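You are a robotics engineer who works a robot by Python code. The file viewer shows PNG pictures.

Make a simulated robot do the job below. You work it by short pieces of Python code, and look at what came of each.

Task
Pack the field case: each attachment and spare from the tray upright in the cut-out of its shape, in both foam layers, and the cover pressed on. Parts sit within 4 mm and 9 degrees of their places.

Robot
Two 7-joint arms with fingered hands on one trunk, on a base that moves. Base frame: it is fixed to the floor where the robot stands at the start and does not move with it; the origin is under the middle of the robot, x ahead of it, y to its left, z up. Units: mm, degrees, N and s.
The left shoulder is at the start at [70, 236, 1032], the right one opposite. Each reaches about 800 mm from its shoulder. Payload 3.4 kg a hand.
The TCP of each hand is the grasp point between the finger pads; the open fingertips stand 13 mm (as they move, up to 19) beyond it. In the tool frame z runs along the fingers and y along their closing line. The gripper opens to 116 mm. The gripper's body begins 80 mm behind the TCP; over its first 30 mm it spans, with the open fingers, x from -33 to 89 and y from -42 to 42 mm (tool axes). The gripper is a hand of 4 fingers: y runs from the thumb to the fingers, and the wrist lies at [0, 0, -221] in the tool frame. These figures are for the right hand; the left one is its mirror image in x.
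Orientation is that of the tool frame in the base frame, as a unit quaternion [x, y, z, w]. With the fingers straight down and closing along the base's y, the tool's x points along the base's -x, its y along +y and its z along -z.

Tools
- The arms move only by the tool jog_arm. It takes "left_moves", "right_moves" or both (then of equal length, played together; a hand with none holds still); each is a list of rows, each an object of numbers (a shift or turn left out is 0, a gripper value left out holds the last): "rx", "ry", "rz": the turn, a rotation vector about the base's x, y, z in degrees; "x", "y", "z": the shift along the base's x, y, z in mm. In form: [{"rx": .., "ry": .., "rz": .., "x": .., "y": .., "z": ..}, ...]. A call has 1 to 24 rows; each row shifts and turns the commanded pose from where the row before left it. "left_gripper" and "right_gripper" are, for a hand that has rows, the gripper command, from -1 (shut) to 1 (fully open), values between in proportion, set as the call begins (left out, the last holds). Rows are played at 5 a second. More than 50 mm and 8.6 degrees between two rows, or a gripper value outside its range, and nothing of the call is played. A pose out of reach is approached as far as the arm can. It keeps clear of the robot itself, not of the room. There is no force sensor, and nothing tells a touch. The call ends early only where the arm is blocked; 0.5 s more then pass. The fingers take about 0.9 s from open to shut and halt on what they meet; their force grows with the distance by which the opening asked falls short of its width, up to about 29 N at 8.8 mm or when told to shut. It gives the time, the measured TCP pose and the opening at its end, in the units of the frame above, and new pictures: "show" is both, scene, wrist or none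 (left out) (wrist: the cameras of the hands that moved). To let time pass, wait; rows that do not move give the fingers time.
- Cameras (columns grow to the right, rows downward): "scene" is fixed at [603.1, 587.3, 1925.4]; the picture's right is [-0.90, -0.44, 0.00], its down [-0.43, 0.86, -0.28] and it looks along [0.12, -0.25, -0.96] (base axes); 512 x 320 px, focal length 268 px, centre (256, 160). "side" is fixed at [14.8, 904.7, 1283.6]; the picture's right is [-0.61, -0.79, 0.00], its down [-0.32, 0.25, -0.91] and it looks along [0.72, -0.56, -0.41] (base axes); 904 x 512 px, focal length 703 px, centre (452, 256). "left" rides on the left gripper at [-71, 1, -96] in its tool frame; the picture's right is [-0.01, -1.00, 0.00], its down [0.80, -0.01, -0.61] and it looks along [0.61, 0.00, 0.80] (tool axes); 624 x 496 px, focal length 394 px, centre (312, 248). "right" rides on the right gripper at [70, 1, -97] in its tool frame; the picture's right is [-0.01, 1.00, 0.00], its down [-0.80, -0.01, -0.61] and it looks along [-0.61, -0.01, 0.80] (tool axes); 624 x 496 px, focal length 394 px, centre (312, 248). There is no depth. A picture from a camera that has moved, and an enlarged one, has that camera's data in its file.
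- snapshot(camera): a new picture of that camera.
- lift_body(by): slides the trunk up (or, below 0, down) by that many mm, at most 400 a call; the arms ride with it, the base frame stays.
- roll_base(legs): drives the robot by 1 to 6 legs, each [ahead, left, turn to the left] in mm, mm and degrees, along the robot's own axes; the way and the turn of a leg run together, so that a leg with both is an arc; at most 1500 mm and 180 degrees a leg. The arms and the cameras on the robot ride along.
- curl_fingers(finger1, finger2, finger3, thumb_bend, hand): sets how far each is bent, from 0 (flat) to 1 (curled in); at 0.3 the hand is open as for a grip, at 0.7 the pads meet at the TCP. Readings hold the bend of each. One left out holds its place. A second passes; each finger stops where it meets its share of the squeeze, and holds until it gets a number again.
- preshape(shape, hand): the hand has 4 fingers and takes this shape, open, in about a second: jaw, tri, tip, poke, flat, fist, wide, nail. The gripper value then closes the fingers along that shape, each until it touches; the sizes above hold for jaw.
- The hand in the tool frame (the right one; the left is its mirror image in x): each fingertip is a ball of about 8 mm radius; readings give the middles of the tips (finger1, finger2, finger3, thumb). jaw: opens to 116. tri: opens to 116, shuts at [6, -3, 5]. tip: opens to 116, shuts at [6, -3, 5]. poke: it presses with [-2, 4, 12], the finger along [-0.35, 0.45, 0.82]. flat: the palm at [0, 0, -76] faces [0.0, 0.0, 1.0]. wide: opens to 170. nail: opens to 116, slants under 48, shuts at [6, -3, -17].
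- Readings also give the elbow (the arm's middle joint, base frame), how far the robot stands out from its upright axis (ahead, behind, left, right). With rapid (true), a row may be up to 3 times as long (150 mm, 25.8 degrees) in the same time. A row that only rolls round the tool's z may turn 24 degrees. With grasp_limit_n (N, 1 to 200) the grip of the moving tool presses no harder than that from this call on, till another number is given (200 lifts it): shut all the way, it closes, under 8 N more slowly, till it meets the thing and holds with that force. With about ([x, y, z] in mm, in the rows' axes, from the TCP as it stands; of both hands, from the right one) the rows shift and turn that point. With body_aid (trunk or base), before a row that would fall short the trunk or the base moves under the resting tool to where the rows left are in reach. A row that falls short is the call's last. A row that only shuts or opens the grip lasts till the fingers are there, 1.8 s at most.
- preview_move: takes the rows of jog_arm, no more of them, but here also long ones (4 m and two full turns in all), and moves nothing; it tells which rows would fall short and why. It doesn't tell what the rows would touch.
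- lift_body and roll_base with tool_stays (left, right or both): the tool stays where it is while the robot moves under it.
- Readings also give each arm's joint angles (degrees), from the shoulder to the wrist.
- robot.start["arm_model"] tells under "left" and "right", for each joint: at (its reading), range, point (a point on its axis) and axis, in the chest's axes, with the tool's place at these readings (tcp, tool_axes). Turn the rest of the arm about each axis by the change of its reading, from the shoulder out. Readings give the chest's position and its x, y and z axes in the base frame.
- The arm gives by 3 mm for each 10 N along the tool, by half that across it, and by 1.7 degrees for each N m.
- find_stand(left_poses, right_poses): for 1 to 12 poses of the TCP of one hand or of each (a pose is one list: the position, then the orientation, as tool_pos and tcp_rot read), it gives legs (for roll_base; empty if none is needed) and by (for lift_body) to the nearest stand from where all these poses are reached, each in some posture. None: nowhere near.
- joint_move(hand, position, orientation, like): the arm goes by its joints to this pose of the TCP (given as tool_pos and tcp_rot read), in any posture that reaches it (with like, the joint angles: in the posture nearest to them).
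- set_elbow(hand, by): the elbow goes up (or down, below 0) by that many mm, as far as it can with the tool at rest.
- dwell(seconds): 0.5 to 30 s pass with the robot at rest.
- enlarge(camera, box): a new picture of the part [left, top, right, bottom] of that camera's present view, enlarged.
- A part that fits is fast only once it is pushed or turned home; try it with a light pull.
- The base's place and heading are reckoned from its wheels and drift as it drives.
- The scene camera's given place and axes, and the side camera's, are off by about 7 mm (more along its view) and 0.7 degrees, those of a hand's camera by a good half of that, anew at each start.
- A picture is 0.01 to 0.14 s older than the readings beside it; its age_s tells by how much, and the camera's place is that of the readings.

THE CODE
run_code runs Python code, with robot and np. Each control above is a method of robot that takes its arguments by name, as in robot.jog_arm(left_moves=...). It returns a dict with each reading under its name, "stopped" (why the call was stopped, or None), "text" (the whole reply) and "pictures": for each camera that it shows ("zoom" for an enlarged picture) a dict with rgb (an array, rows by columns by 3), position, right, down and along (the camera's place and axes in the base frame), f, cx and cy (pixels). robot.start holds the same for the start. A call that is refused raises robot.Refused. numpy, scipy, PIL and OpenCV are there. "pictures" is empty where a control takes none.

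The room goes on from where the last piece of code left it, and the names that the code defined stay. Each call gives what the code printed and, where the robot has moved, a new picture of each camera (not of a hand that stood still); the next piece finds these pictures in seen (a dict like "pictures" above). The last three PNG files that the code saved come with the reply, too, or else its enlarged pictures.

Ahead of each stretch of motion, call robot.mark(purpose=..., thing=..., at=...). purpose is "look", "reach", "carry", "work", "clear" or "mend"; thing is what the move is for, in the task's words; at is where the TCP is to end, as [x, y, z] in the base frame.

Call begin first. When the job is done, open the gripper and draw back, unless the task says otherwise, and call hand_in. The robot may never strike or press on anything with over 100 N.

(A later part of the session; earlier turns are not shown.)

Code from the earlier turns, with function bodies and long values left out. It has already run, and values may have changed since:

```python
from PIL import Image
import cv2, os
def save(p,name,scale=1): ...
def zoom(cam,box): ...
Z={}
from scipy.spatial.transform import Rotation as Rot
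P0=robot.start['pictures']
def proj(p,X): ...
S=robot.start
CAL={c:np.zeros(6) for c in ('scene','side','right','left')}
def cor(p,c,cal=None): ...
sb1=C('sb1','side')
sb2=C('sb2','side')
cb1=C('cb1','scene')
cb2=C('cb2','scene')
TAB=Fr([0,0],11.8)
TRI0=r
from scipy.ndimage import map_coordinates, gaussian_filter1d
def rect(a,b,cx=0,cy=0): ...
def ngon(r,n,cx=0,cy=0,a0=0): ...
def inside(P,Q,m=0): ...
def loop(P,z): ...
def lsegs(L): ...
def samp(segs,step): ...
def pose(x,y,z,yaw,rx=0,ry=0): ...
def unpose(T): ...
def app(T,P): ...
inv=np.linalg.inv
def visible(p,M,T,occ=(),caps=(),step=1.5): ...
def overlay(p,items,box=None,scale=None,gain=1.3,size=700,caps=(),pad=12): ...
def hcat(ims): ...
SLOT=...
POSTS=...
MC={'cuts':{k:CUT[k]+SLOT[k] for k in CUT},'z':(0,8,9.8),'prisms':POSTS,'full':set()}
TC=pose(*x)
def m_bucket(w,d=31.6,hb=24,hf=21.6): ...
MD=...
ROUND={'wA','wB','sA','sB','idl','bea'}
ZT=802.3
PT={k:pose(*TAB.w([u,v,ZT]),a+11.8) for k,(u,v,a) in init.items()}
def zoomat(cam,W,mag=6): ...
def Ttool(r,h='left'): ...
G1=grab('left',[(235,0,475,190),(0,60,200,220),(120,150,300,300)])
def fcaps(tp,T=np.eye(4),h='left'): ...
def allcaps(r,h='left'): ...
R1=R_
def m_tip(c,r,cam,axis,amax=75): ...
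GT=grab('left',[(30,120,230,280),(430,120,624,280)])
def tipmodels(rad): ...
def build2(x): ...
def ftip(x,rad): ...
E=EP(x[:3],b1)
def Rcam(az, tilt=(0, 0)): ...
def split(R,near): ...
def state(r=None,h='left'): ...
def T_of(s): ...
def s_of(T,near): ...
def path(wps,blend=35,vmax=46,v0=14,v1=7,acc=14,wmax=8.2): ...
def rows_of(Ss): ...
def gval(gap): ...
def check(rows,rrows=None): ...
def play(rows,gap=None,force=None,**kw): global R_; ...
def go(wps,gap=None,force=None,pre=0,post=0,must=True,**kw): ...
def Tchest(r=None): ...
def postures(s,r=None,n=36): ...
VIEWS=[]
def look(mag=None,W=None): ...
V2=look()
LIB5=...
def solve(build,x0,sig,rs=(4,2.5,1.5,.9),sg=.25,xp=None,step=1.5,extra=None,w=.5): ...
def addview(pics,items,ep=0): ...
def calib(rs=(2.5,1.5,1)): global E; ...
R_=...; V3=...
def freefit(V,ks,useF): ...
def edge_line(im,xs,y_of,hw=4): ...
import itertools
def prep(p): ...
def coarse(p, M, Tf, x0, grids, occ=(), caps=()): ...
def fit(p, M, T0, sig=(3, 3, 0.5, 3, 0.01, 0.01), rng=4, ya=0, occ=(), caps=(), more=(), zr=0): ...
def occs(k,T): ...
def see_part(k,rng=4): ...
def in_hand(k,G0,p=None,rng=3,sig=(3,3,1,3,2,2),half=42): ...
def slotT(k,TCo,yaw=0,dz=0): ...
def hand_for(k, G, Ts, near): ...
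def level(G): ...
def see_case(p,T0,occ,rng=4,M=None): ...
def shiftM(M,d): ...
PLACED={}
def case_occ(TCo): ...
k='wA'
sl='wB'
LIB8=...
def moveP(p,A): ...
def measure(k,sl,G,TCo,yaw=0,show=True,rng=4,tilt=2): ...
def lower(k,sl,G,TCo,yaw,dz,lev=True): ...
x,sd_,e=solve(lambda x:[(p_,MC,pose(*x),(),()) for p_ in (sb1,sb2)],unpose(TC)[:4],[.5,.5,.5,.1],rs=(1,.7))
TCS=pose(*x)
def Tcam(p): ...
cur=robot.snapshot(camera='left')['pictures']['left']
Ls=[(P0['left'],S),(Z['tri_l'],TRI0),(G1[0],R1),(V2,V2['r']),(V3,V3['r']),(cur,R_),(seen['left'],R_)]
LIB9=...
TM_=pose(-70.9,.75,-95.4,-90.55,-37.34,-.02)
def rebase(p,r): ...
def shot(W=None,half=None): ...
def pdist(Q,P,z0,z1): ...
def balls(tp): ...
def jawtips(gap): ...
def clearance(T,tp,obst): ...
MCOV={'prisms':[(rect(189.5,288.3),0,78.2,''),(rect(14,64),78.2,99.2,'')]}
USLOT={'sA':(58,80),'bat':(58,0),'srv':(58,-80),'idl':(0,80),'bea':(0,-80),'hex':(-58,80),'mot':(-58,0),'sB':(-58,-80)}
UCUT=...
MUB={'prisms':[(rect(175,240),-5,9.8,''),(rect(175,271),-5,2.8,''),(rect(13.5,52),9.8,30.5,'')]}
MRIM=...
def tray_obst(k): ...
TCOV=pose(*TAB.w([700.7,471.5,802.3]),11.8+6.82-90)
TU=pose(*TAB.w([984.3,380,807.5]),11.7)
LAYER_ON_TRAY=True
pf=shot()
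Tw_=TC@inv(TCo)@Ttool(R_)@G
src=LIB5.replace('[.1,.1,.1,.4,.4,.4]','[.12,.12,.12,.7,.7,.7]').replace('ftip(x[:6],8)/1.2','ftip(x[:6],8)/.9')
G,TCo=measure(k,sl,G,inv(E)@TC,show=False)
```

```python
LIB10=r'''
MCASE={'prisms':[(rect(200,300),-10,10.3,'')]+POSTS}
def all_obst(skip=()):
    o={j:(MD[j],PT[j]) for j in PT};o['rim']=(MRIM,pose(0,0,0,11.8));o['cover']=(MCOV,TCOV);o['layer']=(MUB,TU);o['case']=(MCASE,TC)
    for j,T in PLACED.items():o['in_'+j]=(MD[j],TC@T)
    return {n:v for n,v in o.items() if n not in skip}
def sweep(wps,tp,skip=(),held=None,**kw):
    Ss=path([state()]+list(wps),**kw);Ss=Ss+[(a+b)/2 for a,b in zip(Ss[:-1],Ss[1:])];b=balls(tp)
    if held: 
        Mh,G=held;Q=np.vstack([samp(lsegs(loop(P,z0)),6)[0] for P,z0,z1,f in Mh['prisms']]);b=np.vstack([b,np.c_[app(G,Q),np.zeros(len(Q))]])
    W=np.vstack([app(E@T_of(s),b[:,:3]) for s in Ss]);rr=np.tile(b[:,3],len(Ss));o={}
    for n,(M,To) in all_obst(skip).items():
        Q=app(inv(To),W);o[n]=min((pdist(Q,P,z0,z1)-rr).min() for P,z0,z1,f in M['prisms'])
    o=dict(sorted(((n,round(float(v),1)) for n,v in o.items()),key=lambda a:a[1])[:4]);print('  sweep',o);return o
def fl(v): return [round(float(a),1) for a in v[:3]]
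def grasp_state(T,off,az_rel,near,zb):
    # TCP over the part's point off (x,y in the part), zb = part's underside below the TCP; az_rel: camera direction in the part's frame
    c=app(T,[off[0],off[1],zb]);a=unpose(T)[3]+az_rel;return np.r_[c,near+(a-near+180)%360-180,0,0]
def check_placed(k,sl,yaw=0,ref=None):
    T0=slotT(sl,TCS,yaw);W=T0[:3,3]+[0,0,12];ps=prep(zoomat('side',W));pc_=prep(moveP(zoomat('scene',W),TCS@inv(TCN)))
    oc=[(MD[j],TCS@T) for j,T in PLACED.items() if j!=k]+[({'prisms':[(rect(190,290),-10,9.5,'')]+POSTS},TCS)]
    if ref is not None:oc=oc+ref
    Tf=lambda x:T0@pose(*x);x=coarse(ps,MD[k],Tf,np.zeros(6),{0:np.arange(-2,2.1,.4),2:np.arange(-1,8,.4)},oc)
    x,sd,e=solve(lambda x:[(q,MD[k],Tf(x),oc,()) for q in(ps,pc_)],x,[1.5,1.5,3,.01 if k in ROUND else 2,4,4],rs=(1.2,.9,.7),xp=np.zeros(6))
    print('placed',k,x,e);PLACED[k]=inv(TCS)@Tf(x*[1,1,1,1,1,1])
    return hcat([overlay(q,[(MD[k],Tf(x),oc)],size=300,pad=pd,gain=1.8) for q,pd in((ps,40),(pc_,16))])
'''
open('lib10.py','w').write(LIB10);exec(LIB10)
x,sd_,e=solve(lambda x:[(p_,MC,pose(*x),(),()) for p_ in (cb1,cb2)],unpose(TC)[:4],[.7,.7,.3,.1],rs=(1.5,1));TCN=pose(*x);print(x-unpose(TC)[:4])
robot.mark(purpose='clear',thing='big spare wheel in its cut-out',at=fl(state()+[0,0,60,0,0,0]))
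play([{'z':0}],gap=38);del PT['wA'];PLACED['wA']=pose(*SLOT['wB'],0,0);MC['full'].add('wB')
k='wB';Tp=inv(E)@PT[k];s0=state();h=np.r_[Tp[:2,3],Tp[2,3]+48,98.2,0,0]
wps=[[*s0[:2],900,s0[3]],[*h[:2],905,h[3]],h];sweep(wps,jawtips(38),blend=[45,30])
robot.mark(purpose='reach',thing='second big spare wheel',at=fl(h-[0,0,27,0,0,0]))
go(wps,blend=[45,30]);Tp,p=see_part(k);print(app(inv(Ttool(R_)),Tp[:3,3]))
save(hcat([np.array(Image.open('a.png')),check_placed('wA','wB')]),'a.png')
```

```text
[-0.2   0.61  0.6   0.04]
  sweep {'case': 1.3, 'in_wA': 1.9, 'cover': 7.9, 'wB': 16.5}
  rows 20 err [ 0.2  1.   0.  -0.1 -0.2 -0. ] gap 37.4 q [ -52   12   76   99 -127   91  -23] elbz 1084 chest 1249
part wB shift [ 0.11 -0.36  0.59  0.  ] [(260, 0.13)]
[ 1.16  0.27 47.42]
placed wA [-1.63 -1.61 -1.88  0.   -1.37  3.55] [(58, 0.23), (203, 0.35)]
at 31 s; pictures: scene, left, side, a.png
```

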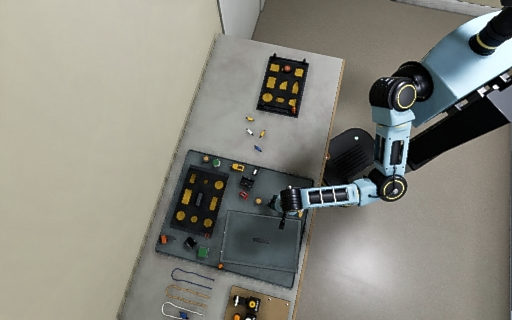

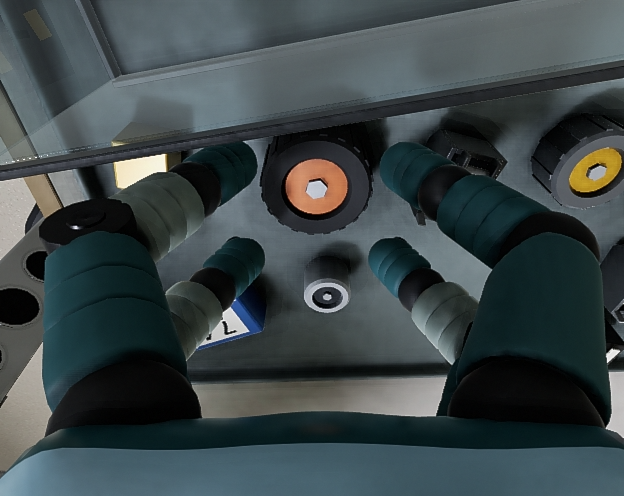

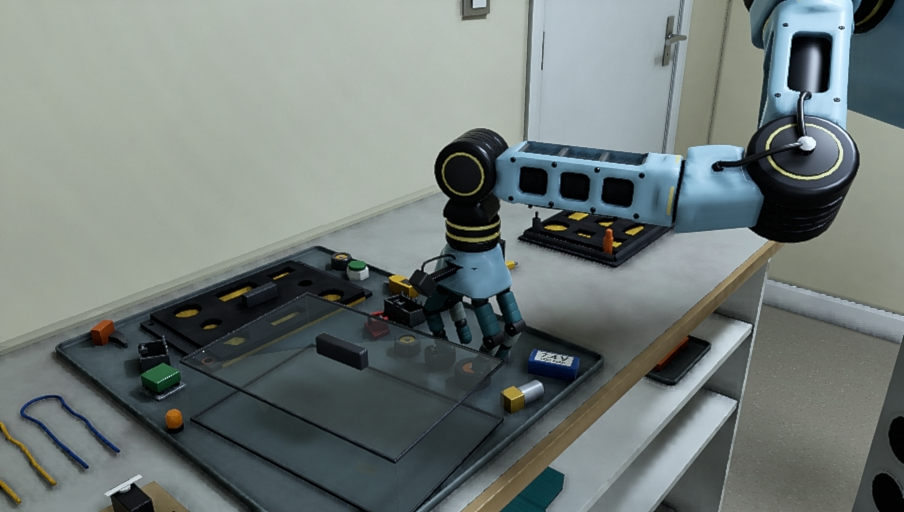

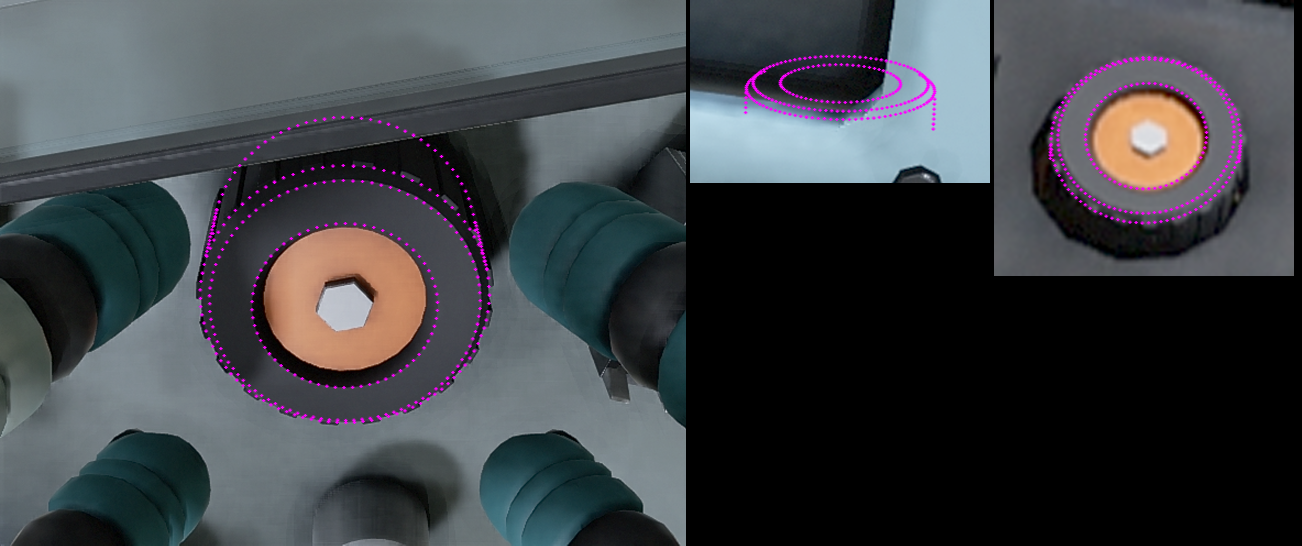

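```python
PLACED['wA']=pose(*SLOT['wB'],0,0)
LIB11=r'''
def grip(k,Tp,g,gap,force=12,exp=None):
    g=g.copy();g[:3]+=T_of(g)[:3,:3]@[.8,0,0];s0=state();m=g.copy();m[2]+=(s0[2]-g[2])*.62
    go([m,g],blend=4,v0=7,acc=4,v1=4,vmax=10,wmax=5)
    r=play([{'z':0}],gap=gap,force=force);print('  grip gap',r['left_finger_gap'],r['left_fingertips'])
    G,p=in_hand(k,inv(Ttool(R_))@Tp,sig=(3,3,.7,3,.5,.5));GP['p']=p;GP['T']=Ttool(R_)@G
    if exp and not exp[0]<=r['left_finger_gap']<=exp[1]:
        save(overlay(p,[(MD[k],GP['T'],())],caps=p['caps'],box=[0,0,624,496],scale=1.1,gain=1.4),'a.png');raise RuntimeError('unexpected gap')
    return level(G)
GP={}
def carry(k,sl,G,az,yaw=0,dz=22,ztr=905,name='',via=()):
    TCo=inv(E)@TC;h=hand_for(k,G,slotT(sl,TCo,yaw,dz),az);s0=state();PT.pop(k,None)
    wps=[[*s0[:2],ztr,*s0[3:]],*via,[*h[:2],max(ztr,h[2]+35),*h[3:]],h];o=sweep(wps,R_['left_fingertips'],held=(MD[k],G),blend=40)
    robot.mark(purpose='carry',thing=name,at=fl(h-[0,0,dz-2,0,0,0]));go(wps,blend=40)
    return measure(k,sl,G,TCo,yaw)
'''
open('lib11.py','w').write(LIB11);exec(LIB11)
TCo=inv(E)@TC
for az in (60,75,90,105):print(az,clearance(T_of([*app(TC,[58,80,23.5]),az,0,0]),jawtips(38),{'posts':({'prisms':POSTS},TC)}))
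G=grip(k,Tp,np.r_[Tp[:2,3],Tp[2,3]+20.5,state()[3],0,0],22,exp=(24,30))
sl='wA';G,TCo=carry(k,sl,G,88,name='second big spare wheel to its round cut-out',ztr=915)
```

```text
60 {'posts': 9.2}
75 {'posts': 17.4}
90 {'posts': 24.8}
105 {'posts': 16.2}
  rows 4 err [ 0.5  0.1 -2.   0.   0.2  0.2] gap 37.4 q [ -50   12   73   96 -130   88  -24] elbz 1074 chest 1249
  grip gap 27.3 [[-19.2, 20.2, 4.2], [18.4, 20.4, 4.3], [19.7, -18.7, 4.6], [-18.5, -20.2, 3.8]]
in hand wB shift [ 0.06  0.56 -0.18  0.    0.04  0.04] sd [0.13 0.27 0.27 0.01 0.36 0.38] [(190, 0.12)] origin in tool [-1.09  0.15 18.7 ]
  sweep {'cover': 7.1, 'nb': 7.2, 'case': 11.7, 'mot': 17.9}
  rows 17 err [ 0.1 -0.3  0.3  0.1 -0.1 -0.4] gap 26.3 q [  14   51  -17   92 -128   91   44] elbz 1084 chest 1251
in hand wB shift [ 0.49 -0.29 -0.15  0.   -0.67 -0.01] sd [0.2  0.25 0.27 0.01 0.38 0.66] [(178, 0.12)] origin in tool [-0.86 -0.34 18.86]
case shift [-0.85  2.8   1.6   0.23  0.24  0.22] sd [0.07 0.17 0.4  0.04 0.15 0.11] [(249, 0.18)]
part in slot: hand cam [  0.77  -3.57  20.56 -11.41  -1.01  -0.62] with side [  0.93  -2.78  21.43 -11.41  -0.63  -0.35] [(183, 0.16), (97, 0.12)]
at 38 s; pictures: scene, left, side, a.png
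```

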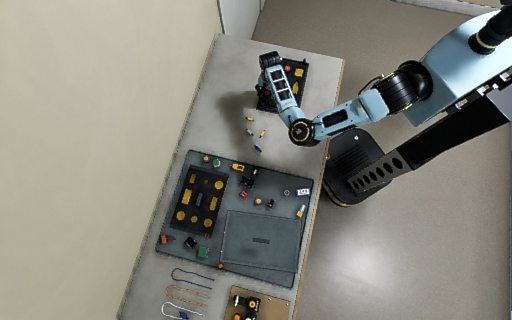

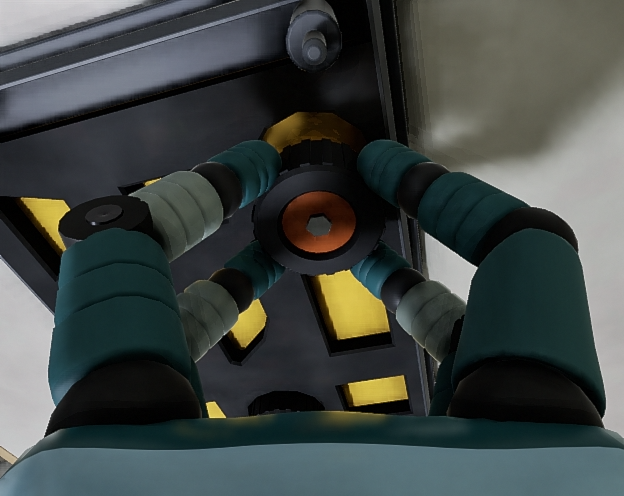

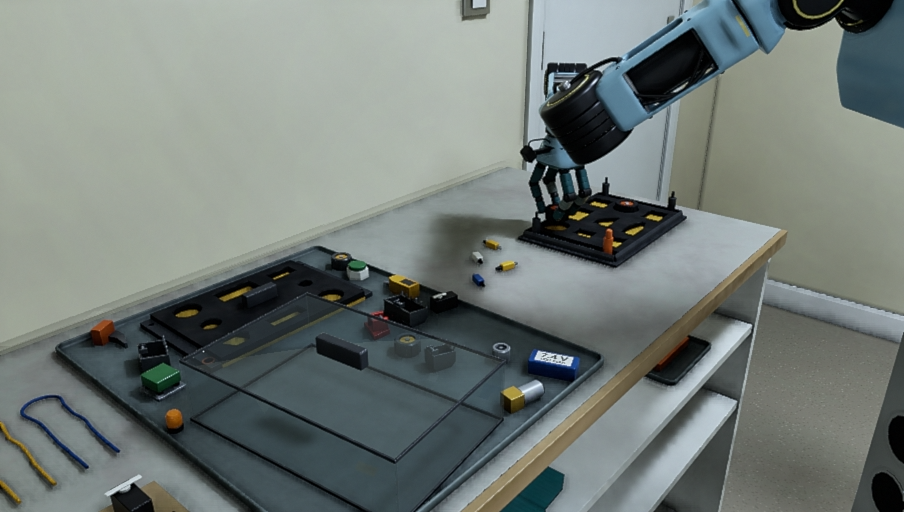

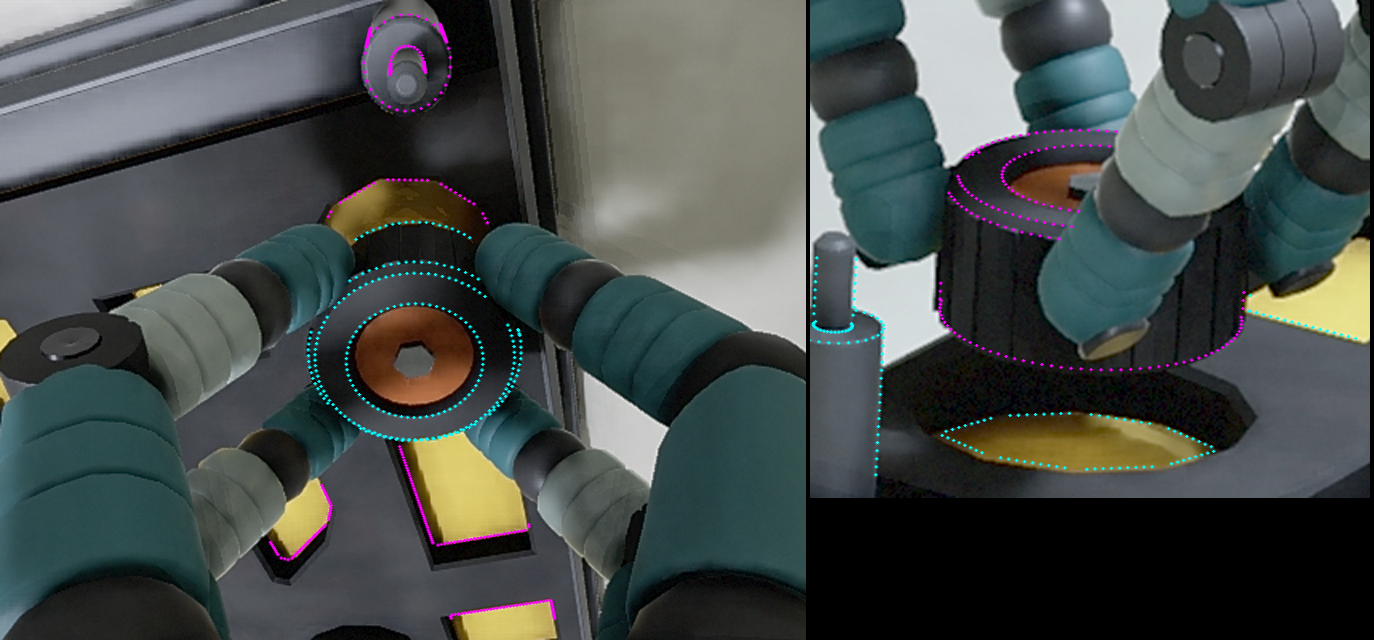

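```python
LIB12=r'''
def prep(p):
    if '_f' not in p or p['_f'].shape[2]==3:
        a=p['rgb'].astype(np.float32);Y=(a[...,0]+a[...,1])/2;yn=np.clip((Y-a[...,2])/(Y+a[...,2]+30),0,.52)*400
        p['_f']=np.dstack([255*(a/255)**.75,yn]).astype(np.float32)
    return p
def profiles(p,T,Pt,Tn,K,s):
    W=app(T,Pt);uv=proj(p,W);t=proj(p,app(T,Pt+Tn*.2))-uv;t/=np.linalg.norm(t,axis=1)[:,None]+1e-9;n=np.c_[t[:,1],-t[:,0]]
    if s is None:return uv,n,((W-p['position'])@p['along'])/p['f']
    Q=uv[:,None,None,:]+s[None,:,None,None]*n[:,None,None,:]+np.array([-1.5,0,1.5])[None,None,:,None]*t[:,None,None,:]-.5
    pr=np.stack([map_coordinates(p['_f'][...,c],[Q[...,1],Q[...,0]],order=1,mode='nearest').mean(2) for c in range(4)],-1)
    g=gaussian_filter1d(pr,1.6,axis=1,order=1,mode='nearest')*2
    return np.where(K[:,None]==1,np.maximum(0,g[...,3])/3,np.sqrt((g[...,:3]**2).mean(-1)))
def match(p,T,Pt,Tn,K,rmm,thr=3.5):
    if not len(Pt): return Pt,np.zeros((0,2)),np.zeros((0,2)),np.zeros(0)
    prep(p);uv,n,mpp=profiles(p,T,Pt,Tn,K,None);rp=max(1.6,rmm/np.median(mpp));s=np.arange(-np.ceil(rp)-3,np.ceil(rp)+3.01,.5)
    G=profiles(p,T,Pt,Tn,K,s);pk=(G>=np.roll(G,1,1))&(G>np.roll(G,-1,1))&(np.abs(s)<=rp)
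    sc_=np.where(pk,np.minimum(G,25)*np.exp(-.5*(s/(rp*.7))**2),0);i=np.clip(sc_.argmax(1),1,len(s)-2);a=np.arange(len(i))
    g0,g1,g2=G[a,i-1],G[a,i],G[a,i+1];off=s[i]+.5*np.clip(.5*(g0-g2)/(g0-2*g1+g2-1e-9),-1,1)+.3*(K==1)
    ok=(sc_.max(1)>0)&(g1>thr)
    return Pt[ok],n[ok],(uv+off[:,None]*n)[ok],mpp[ok]
def coarse(p,M,Tf,x0,grids,occ=(),caps=()):
    prep(p);T=Tf(x0);Pt,Tn,K=visible(p,M,T,occ,caps,1.5)
    if not len(Pt):return x0
    uv,n,mpp=profiles(p,T,Pt,Tn,K,None);idx=list(grids);J=[]
    for i in idx:
        x=x0.copy();x[i]+=.1;J.append(np.sum((proj(p,app(Tf(x),Pt))-uv)*n,1)/.1)
    J=np.array(J);G_=np.array(list(itertools.product(*[grids[i] for i in idx])));D=G_@J;m=np.ceil(np.abs(D).max())+3;s=np.arange(-m,m+.01,.5)
    G=gaussian_filter1d(np.sqrt(np.minimum(profiles(p,T,Pt,Tn,K,s),30)),max(.5,.4/np.median(mpp)),axis=1)
    sc_=G[np.arange(len(Pt))[None,:],np.round((D+m)*2).astype(int)].mean(1);x=x0.copy();x[idx]+=G_[sc_.argmax()];return x
def tiles():
    return [cor(prep(rebase(dict(zoom('left',b)),R_)),'left') for b in([40,0,320,222],[304,0,584,222],[172,200,452,422])]
def see_case(p,T0,occ,rng=4,M=None):
    M=M or MC;c=Ttool(R_)[:3,3].copy();c[2]=T0[2,3];off=pose(*app(inv(T0),c),0)
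    Ms=shiftM(M,-off[:3,3]);T,x,sd,e=fit(p,Ms,T0@off,(4,4,1.5,1,.25,.25),rng,0,occ,p['caps'],more=tiles(),zr=1.5)
    print('case shift',x,e);return T@inv(off)
'''
open('lib12.py','w').write(LIB12);exec(LIB12)
G,TCo=measure(k,sl,G,inv(E)@TC)
pf=shot();addview([pf['raw']],[(0,MC,TC.copy(),[(MD[k],TC@inv(TCo)@Ttool(R_)@G)])])
```

```text
in hand wB shift [-0.16 -0.1  -0.29  0.    0.34  0.24] sd [0.19 0.31 0.32 0.01 0.4  0.62] [(184, 0.12)] origin in tool [-1.56 -0.16 18.28]
case shift [-0.59  2.16  0.42  0.18  0.05  0.02] [(297, 0.2), (76, 0.22), (77, 0.07), (148, 0.17)]
part in slot: hand cam [  0.71  -2.25  22.3  -11.37  -0.09   0.08] with side [  0.65  -3.01  21.57 -11.37  -1.02  -0.13] [(178, 0.11), (100, 0.14)]
at 38 s; pictures: a.png
```

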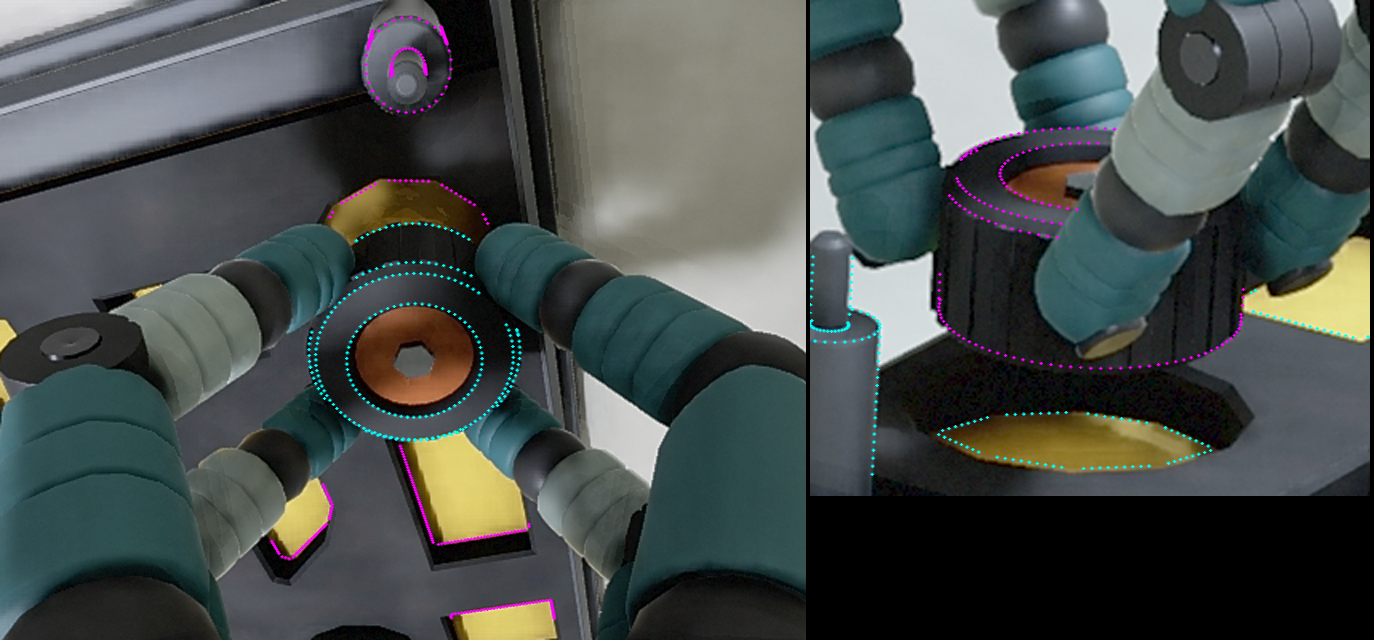

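```python
lower(k,sl,G,TCo,0,4.2)
G,TCo=measure(k,sl,G,TCo)
GR={'wb':((0,0),90,31.6),'hm':((0,10),90,22),'nb':((0,0),0,21.6),'mb':((0,0),90,31.6),'cmp':((0,0),0,31),'rip':((0,17),0,13)}
for j,(off,ar,w) in GR.items():
    for a in (ar,ar+180):
        g=grasp_state(PT[j],off,a,60,20.5);print(j,round(g[3]-11.8),clearance(T_of(g),jawtips(w+8),tray_obst(j)))
```

```text
rows 4 err [ 0.  -0.3  0.1  0.  -0.2  0.3] gap 26.3 q [  13   50  -18   90 -128   89   43] elbz 1080 chest 1251
in hand wB shift [ 0.04 -0.07 -0.01  0.    0.08 -0.14] sd [0.2  0.27 0.28 0.01 0.37 0.64] [(171, 0.09)] origin in tool [-0.74 -0.32 19.02]
case shift [ 0.09 -0.25 -0.31  0.02  0.05 -0.07] [(308, 0.14), (59, 0.28), (86, 0.1), (165, 0.1)]
part in slot: hand cam [ -0.28  -0.3    4.56 -11.39  -1.03   0.53] with side [ -0.04   0.04   5.03 -11.39  -0.97   0.28] [(182, 0.13), (77, 0.09)]
wb -7 {'srv': -0.5, 'cp': 2.4, 'hm': 9.2}
wb 173 {'srv': -0.5, 'cp': 2.4, 'hm': 9.2}
hm 178 {'rim': 1.1, 'wb': 1.4, 'layer': 10.4}
hm -2 {'rim': 1.1, 'wb': 1.4, 'layer': 10.4}
nb -107 {'sB': -1.0, 'cover': 5.2, 'idl': 31.6}
nb 73 {'sB': -1.0, 'cover': 5.2, 'idl': 31.6}
mb -22 {'layer': -1.2, 'cmp': 20.2, 'rim': 22.5}
mb 158 {'layer': -1.2, 'cmp': 20.2, 'rim': 22.5}
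cmp 6 {'mb': 3.0, 'rim': 6.3, 'layer': 19.5}
cmp 186 {'mb': 3.0, 'rim': 6.3, 'layer': 19.5}
rip -60 {'rim': 3.1, 'layer': 15.1, 'mb': 34.8}
rip 120 {'rim': 3.1, 'layer': 15.1, 'mb': 34.8}
at 39 s; pictures: scene, left, side, a.png
```

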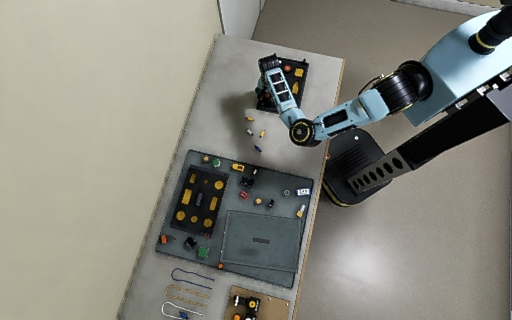

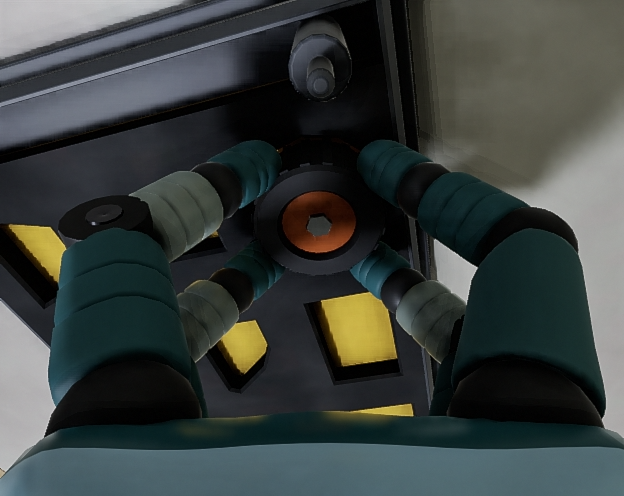

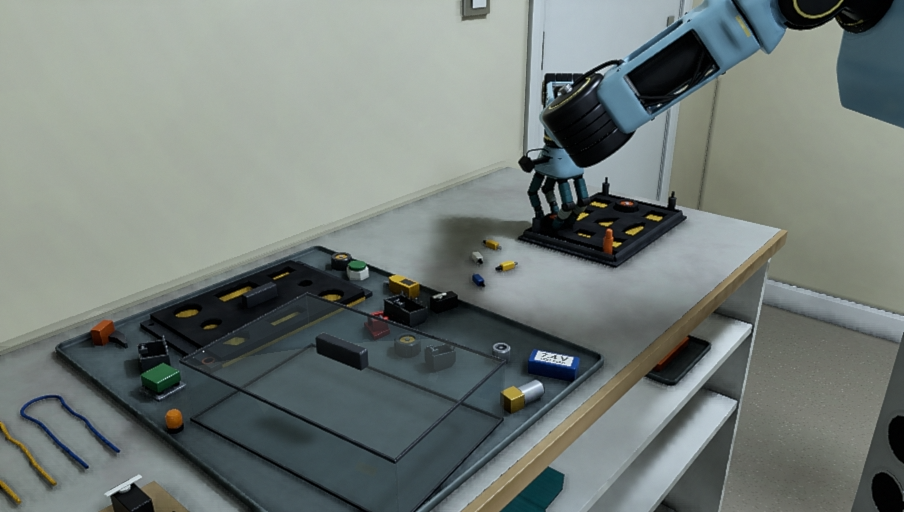

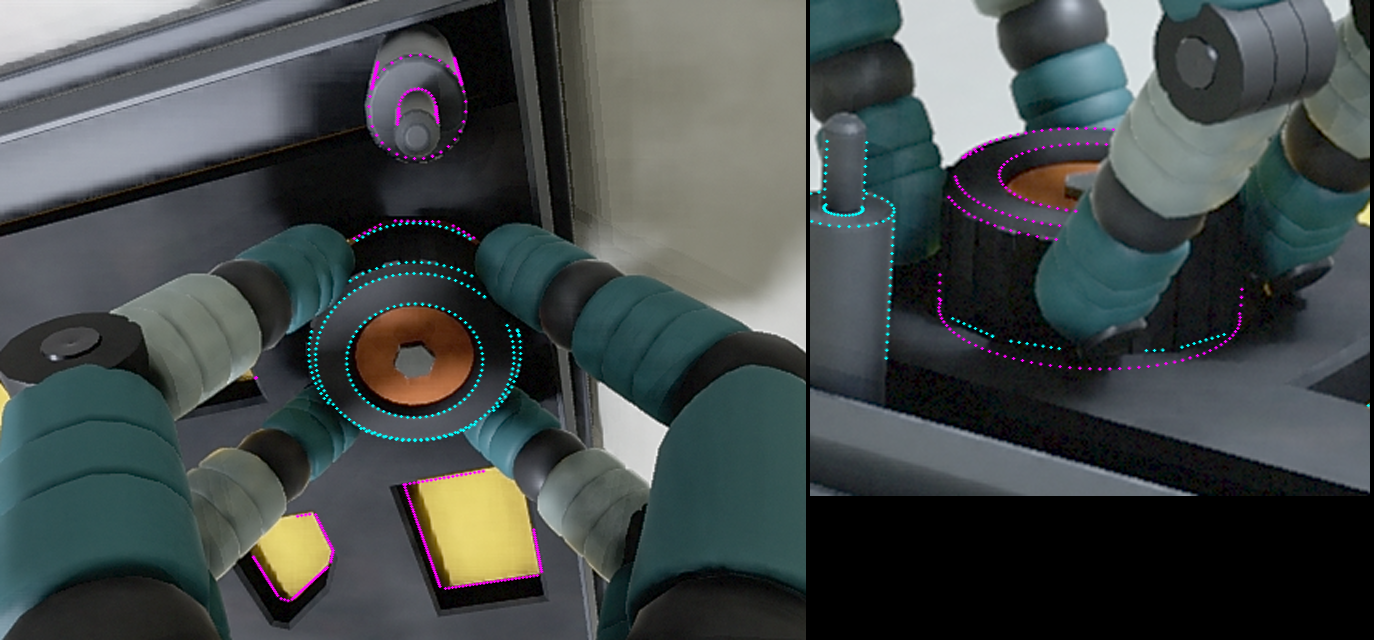

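```python
def scan(j,offs,ars,gap,zb=20.5,skip=()):
    ob={n:v for n,v in tray_obst(j).items() if n not in skip}
    for off in offs:
        for a in ars:
            g=grasp_state(PT[j],off,a,60,zb);print(j,off,a,'az',round(g[3]-11.8),clearance(T_of(g),jawtips(gap),ob),'self',clearance(T_of(g),jawtips(gap),{j:(MD[j],PT[j])}))
scan('wb',[(0,0),(0,4),(0,7)],[90],38)
scan('hm',[(0,10),(0,8)],[90],29,21,skip=('wb',))
scan('nb',[(0,0),(1,0)],[0],27)
scan('cp',[(-19,0)],[0,180],28,24,skip=('wb',))
print(check_placed('wA','wB').shape)
```

```text
wb (0, 0) 90 az -7 {'srv': 0.2, 'cp': 2.8, 'hm': 9.4} self {'wb': 2.9}
wb (0, 4) 90 az -7 {'srv': 0.7, 'cp': 2.3, 'hm': 5.6} self {'wb': 2.9}
wb (0, 7) 90 az -7 {'srv': 1.0, 'cp': 2.7, 'hm': 2.8} self {'wb': 2.9}
hm (0, 10) 90 az 178 {'rim': 1.6, 'layer': 11.0, 'srv': 38.3} self {'hm': 3.2}
hm (0, 8) 90 az 178 {'rim': 1.6, 'layer': 10.2, 'srv': 40.3} self {'hm': 3.2}
nb (0, 0) 0 az -107 {'sB': -0.1, 'cover': 5.5, 'idl': 31.7} self {'nb': 2.9}
nb (1, 0) 0 az -107 {'sB': -0.1, 'cover': 6.4, 'idl': 30.8} self {'nb': 2.6}
cp (-19, 0) 0 az -114 {'cover': 7.3, 'sB': 17.5, 'layer': 33.1} self {'cp': 3.7}
cp (-19, 0) 180 az 66 {'cover': 7.3, 'sB': 17.5, 'layer': 33.1} self {'cp': 3.7}
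placed wA [-0.87 -0.02  0.06  0.   -0.76  0.  ] [(212, 0.13), (247, 0.33)]
(273, 608, 3)
at 39 s; pictures: 231_zoom.png, 233_zoom.png
```

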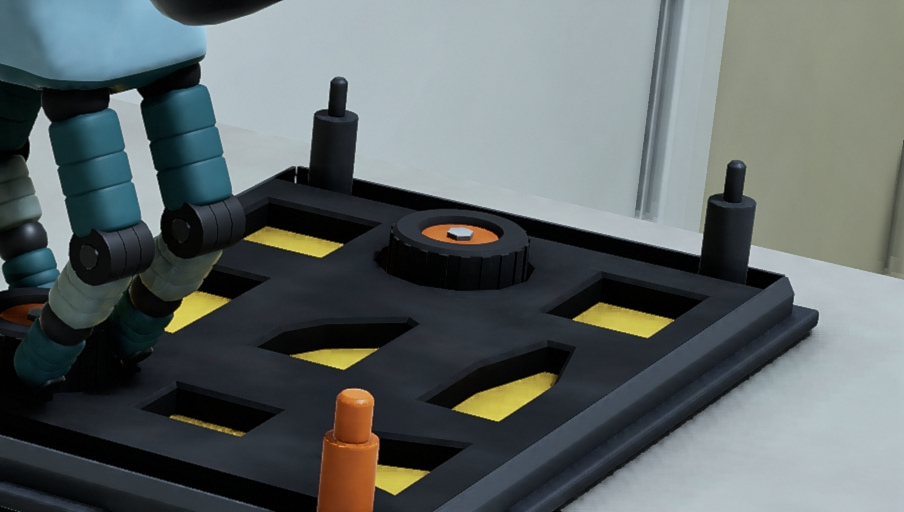

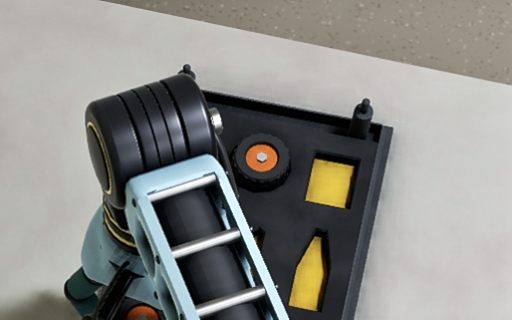

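```python
LIB13=r'''
def release(k,sl,gap,yaw=0,name='',M=None,T=None):
    robot.mark(purpose='clear',thing=name,at=fl(state()+[0,0,50,0,0,0]));play([{'z':0}],gap=gap)
    PLACED[k]=pose(*SLOT[sl],0,yaw) if T is None else T;(M or MC)['full'].add(sl)
def reach(k,off,ar,near,zb,gap,name,ztr=900,hov=27,late=False):
    Tp=inv(E)@PT[k];s0=state();g=grasp_state(Tp,off,ar,near,zb);h=g+[0,0,hov,0,0,0]
    wps=[[*s0[:2],max(ztr,s0[2]+50),*s0[3:]],[*h[:2],max(ztr,h[2]+45),*h[3:]],h];sweep(wps,jawtips(gap),blend=[45,30],skip=('case',))
    robot.mark(purpose='reach',thing=name,at=fl(g))
    if abs(gap-R_['left_finger_gap'])<2.5: go(wps,blend=[45,30])
    elif gap>R_['left_finger_gap'] and not late: go(wps,gap=gap,blend=[45,30])
    else:
        Ss=path([s0]+wps,blend=[45,30]);t=check(rows_of(Ss));assert not t,t
        n=len(Ss)-6;play(rows_of(Ss[:n+1]));play(rows_of(Ss[n:]),gap=gap);print('  err',state()-Ss[-1],R_['left_finger_gap'])
    Tp,p=see_part(k);print('  in tool',app(inv(Ttool(R_)),app(Tp,[off[0],off[1],0])),'turn',grasp_state(Tp,off,ar,near,zb)[3]-state()[3]);return Tp
'''
open('lib13.py','w').write(LIB13);exec(LIB13)
release('wB','wA',38,name='second big wheel in its cut-out')
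k='wb';Tp=reach(k,(-.7,4),90,10,20.5,38,'wide bucket')
```

```text
sweep {'in_wB': 2.2, 'wb': 13.7, 'cp': 16.0, 'srv': 17.1}
  rows 16 err [-0.5  0.4 -0.2 -0.   0.1 -0.1] gap 38.7 q [ -46   46   55   78 -118   84  -98] elbz 1116 chest 1248
part wb shift [ 0.48 -1.13  0.2   0.27] [(180, 0.08)]
  in tool [-0.74 -1.66 47.14] turn 0.27274023204870446
at 44 s; pictures: scene, left, side, a.png
```

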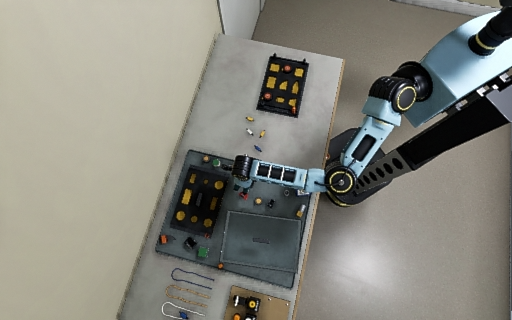

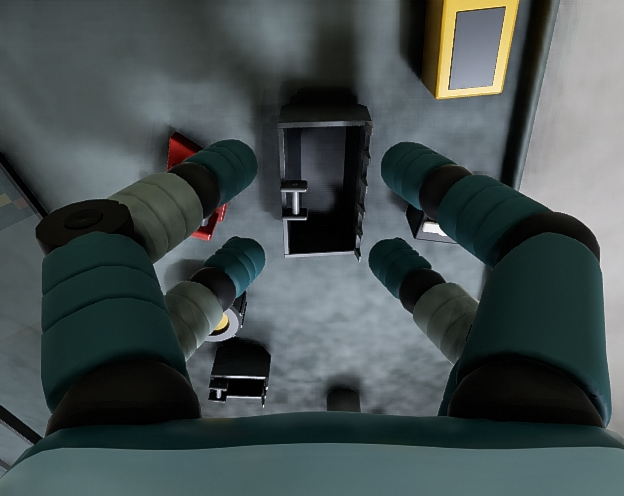

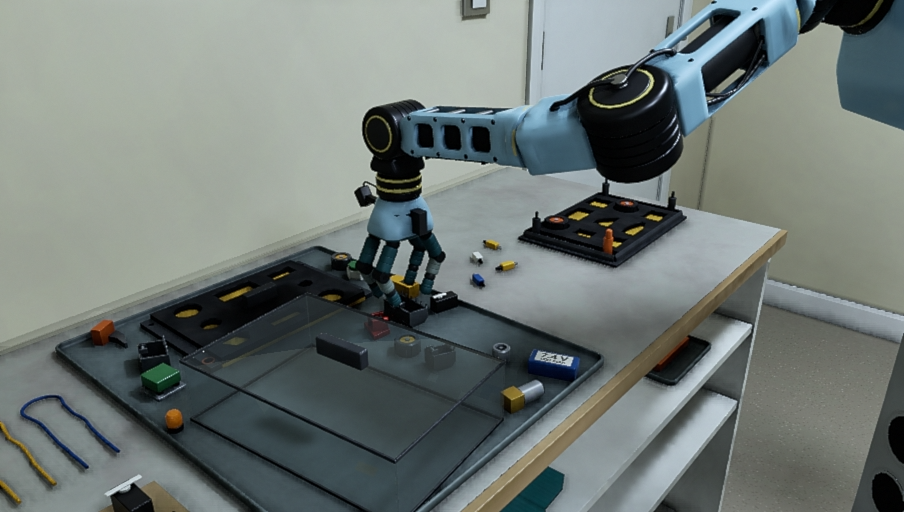

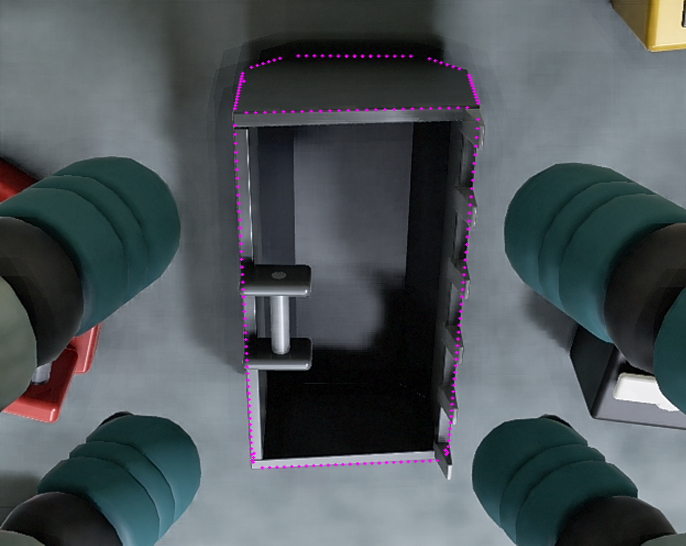

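```python
im=check_placed('wB','wA')
for j,w in(('wb',58),('nb',22),('mb',42)):MD[j]=m_bucket(w,32)
G=grip(k,Tp,grasp_state(Tp,(-.5,4),90,10,20.7),22,exp=(26,34))
sl='wb';G,TCo=carry(k,sl,G,-77,180,name='wide bucket to its cut-out')
```

```text
placed wB [-0.44  1.12 -0.03  0.   -0.66  0.09] [(214, 0.12), (245, 0.41)]
  rows 4 err [ 1.  -0.4  1.9 -0.3 -0.2 -0.2] gap 38.7 q [ -44   46   51   74 -118   80  -99] elbz 1113 chest 1248
  grip gap 30.1 [[-19.8, 20.8, 4.9], [18.9, 20.9, 5.2], [18.7, -21.9, 4.3], [-18.1, -21.7, 4.0]]
in hand wb shift [ 0.62 -0.34  0.75  0.1   0.11 -0.33] sd [0.22 0.16 0.26 0.21 0.42 0.24] [(125, 0.07)] origin in tool [ 3.95 -0.39 21.68]
  sweep {'srv': 4.9, 'hm': 7.8, 'cp': 8.0, 'case': 11.7}
  rows 17 err [-2.1  0.1 -0.9  0.5  0.3 -0.1] gap 30.1 q [  34   44  -37   82 -127   91 -115] elbz 1089 chest 1249
in hand wb shift [ 0.2  -0.26  0.06  0.11  0.25  0.05] sd [0.24 0.18 0.24 0.24 0.27 0.67] [(143, 0.08)] origin in tool [ 3.64 -0.33 21.61]
case shift [-0.39  0.37  0.48  0.34  0.24 -0.23] [(140, 0.1), (32, 0.1), (62, 0.13), (15, 0.07)]
part in slot: hand cam [ 1.44  0.02 20.71  0.32 -0.37 -0.07] with side [ 1.11  0.06 20.96 -0.22 -0.51  0.52] [(141, 0.11), (114, 0.13)]
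at 50 s; pictures: scene, left, side, a.png
```

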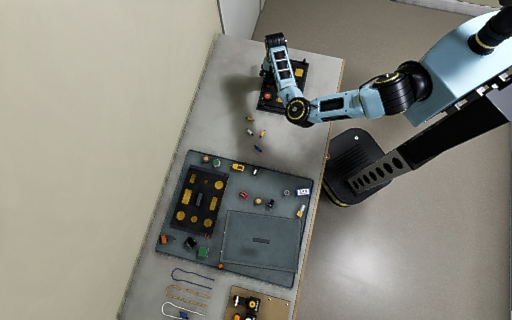

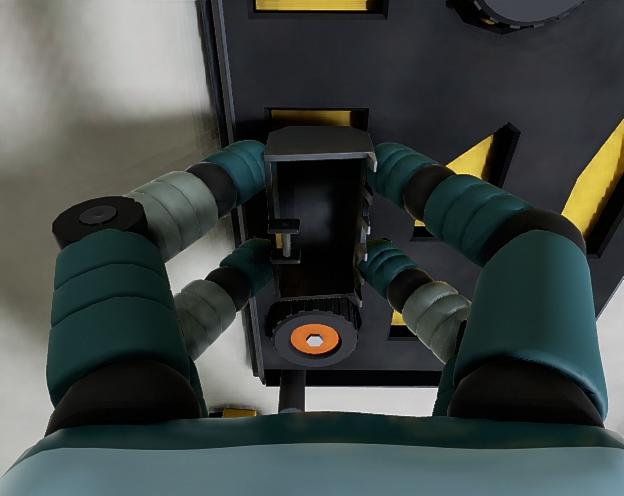

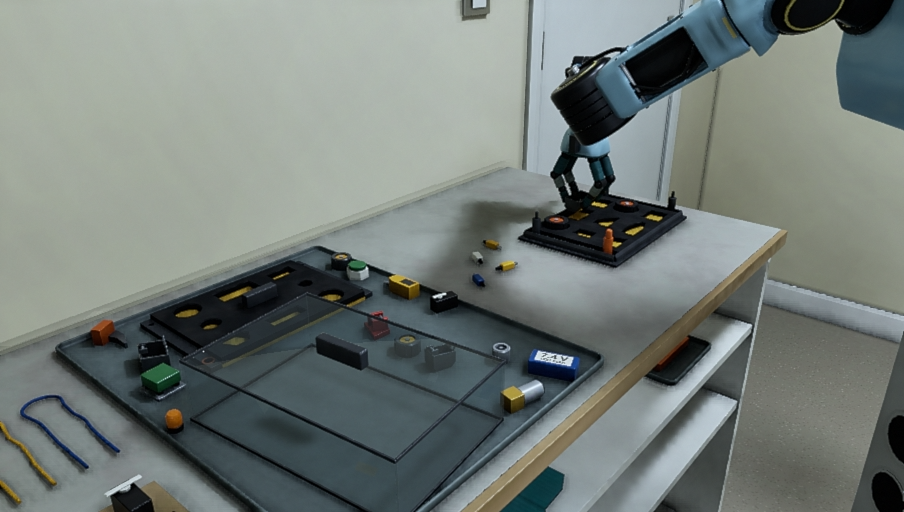

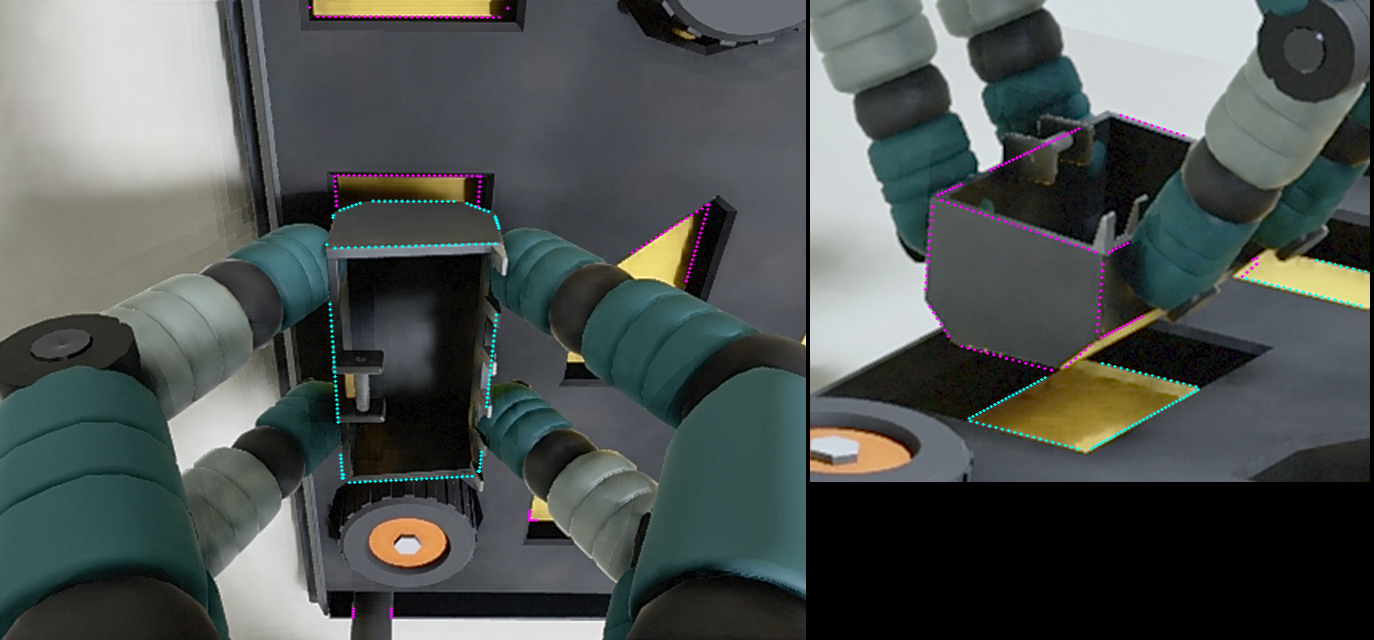

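```python
def put(k,sl,G,TCo,yaw,dz,tol=1.9):
    lower(k,sl,G,TCo,yaw,dz);G,TCo=measure(k,sl,G,TCo,yaw);r=unpose(inv(slotT(sl,TCo,yaw))@Ttool(R_)@G)
    Image.open('a.png').save('b.png')
    ok=np.abs(r[:2]).max()<tol and r[2]<min(dz+2.6,7) and np.abs(r[4:]).max()<4 and (k in ROUND or abs(r[3])<4)
    if not ok: GP['G']=G;GP['TCo']=TCo;raise RuntimeError('not seated')
    os.remove('b.png');return G,TCo
G,TCo=put(k,sl,G,TCo,180,2.2)
release(k,sl,38,180,name='wide bucket in its cut-out')
k='hm';Tp=reach(k,(0,10),-90,10,21.5,29,'hammer attachment')
```

```text
rows 5 err [ 1.8 -0.8  0.  -0.2  0.   0. ] gap 30.1 q [  32   42  -36   78 -130   88 -117] elbz 1083 chest 1252
in hand wb shift [ 0.12 -0.48  0.27  0.31 -0.55 -0.36] sd [0.27 0.26 0.31 0.23 0.3  0.7 ] [(124, 0.05)] origin in tool [ 3.11  0.01 21.09]
case shift [ 1.14 -0.32  0.42  0.05  0.14 -0.13] [(88, 0.1), (15, 0.16), (35, 0.06), (28, 0.12)]
part in slot: hand cam [-0.66  1.04  2.09  0.05  0.31  0.66] with side [-0.94  1.    2.25 -0.38  0.08  1.07] [(128, 0.11), (97, 0.16)]
  sweep {'in_wb': -3.2, 'hm': 16.1, 'rim': 29.1, 'layer': 31.0}
  err [-0.3  -0.58 -0.02  0.23 -0.12  0.11] 28.3
part hm shift [ 0.4  -0.73 -0.3   1.04] [(228, 0.12)]
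  in tool [-0.78 -0.35 48.78] turn 0.815620094069601
at 58 s; pictures: scene, left, side, a.png
```

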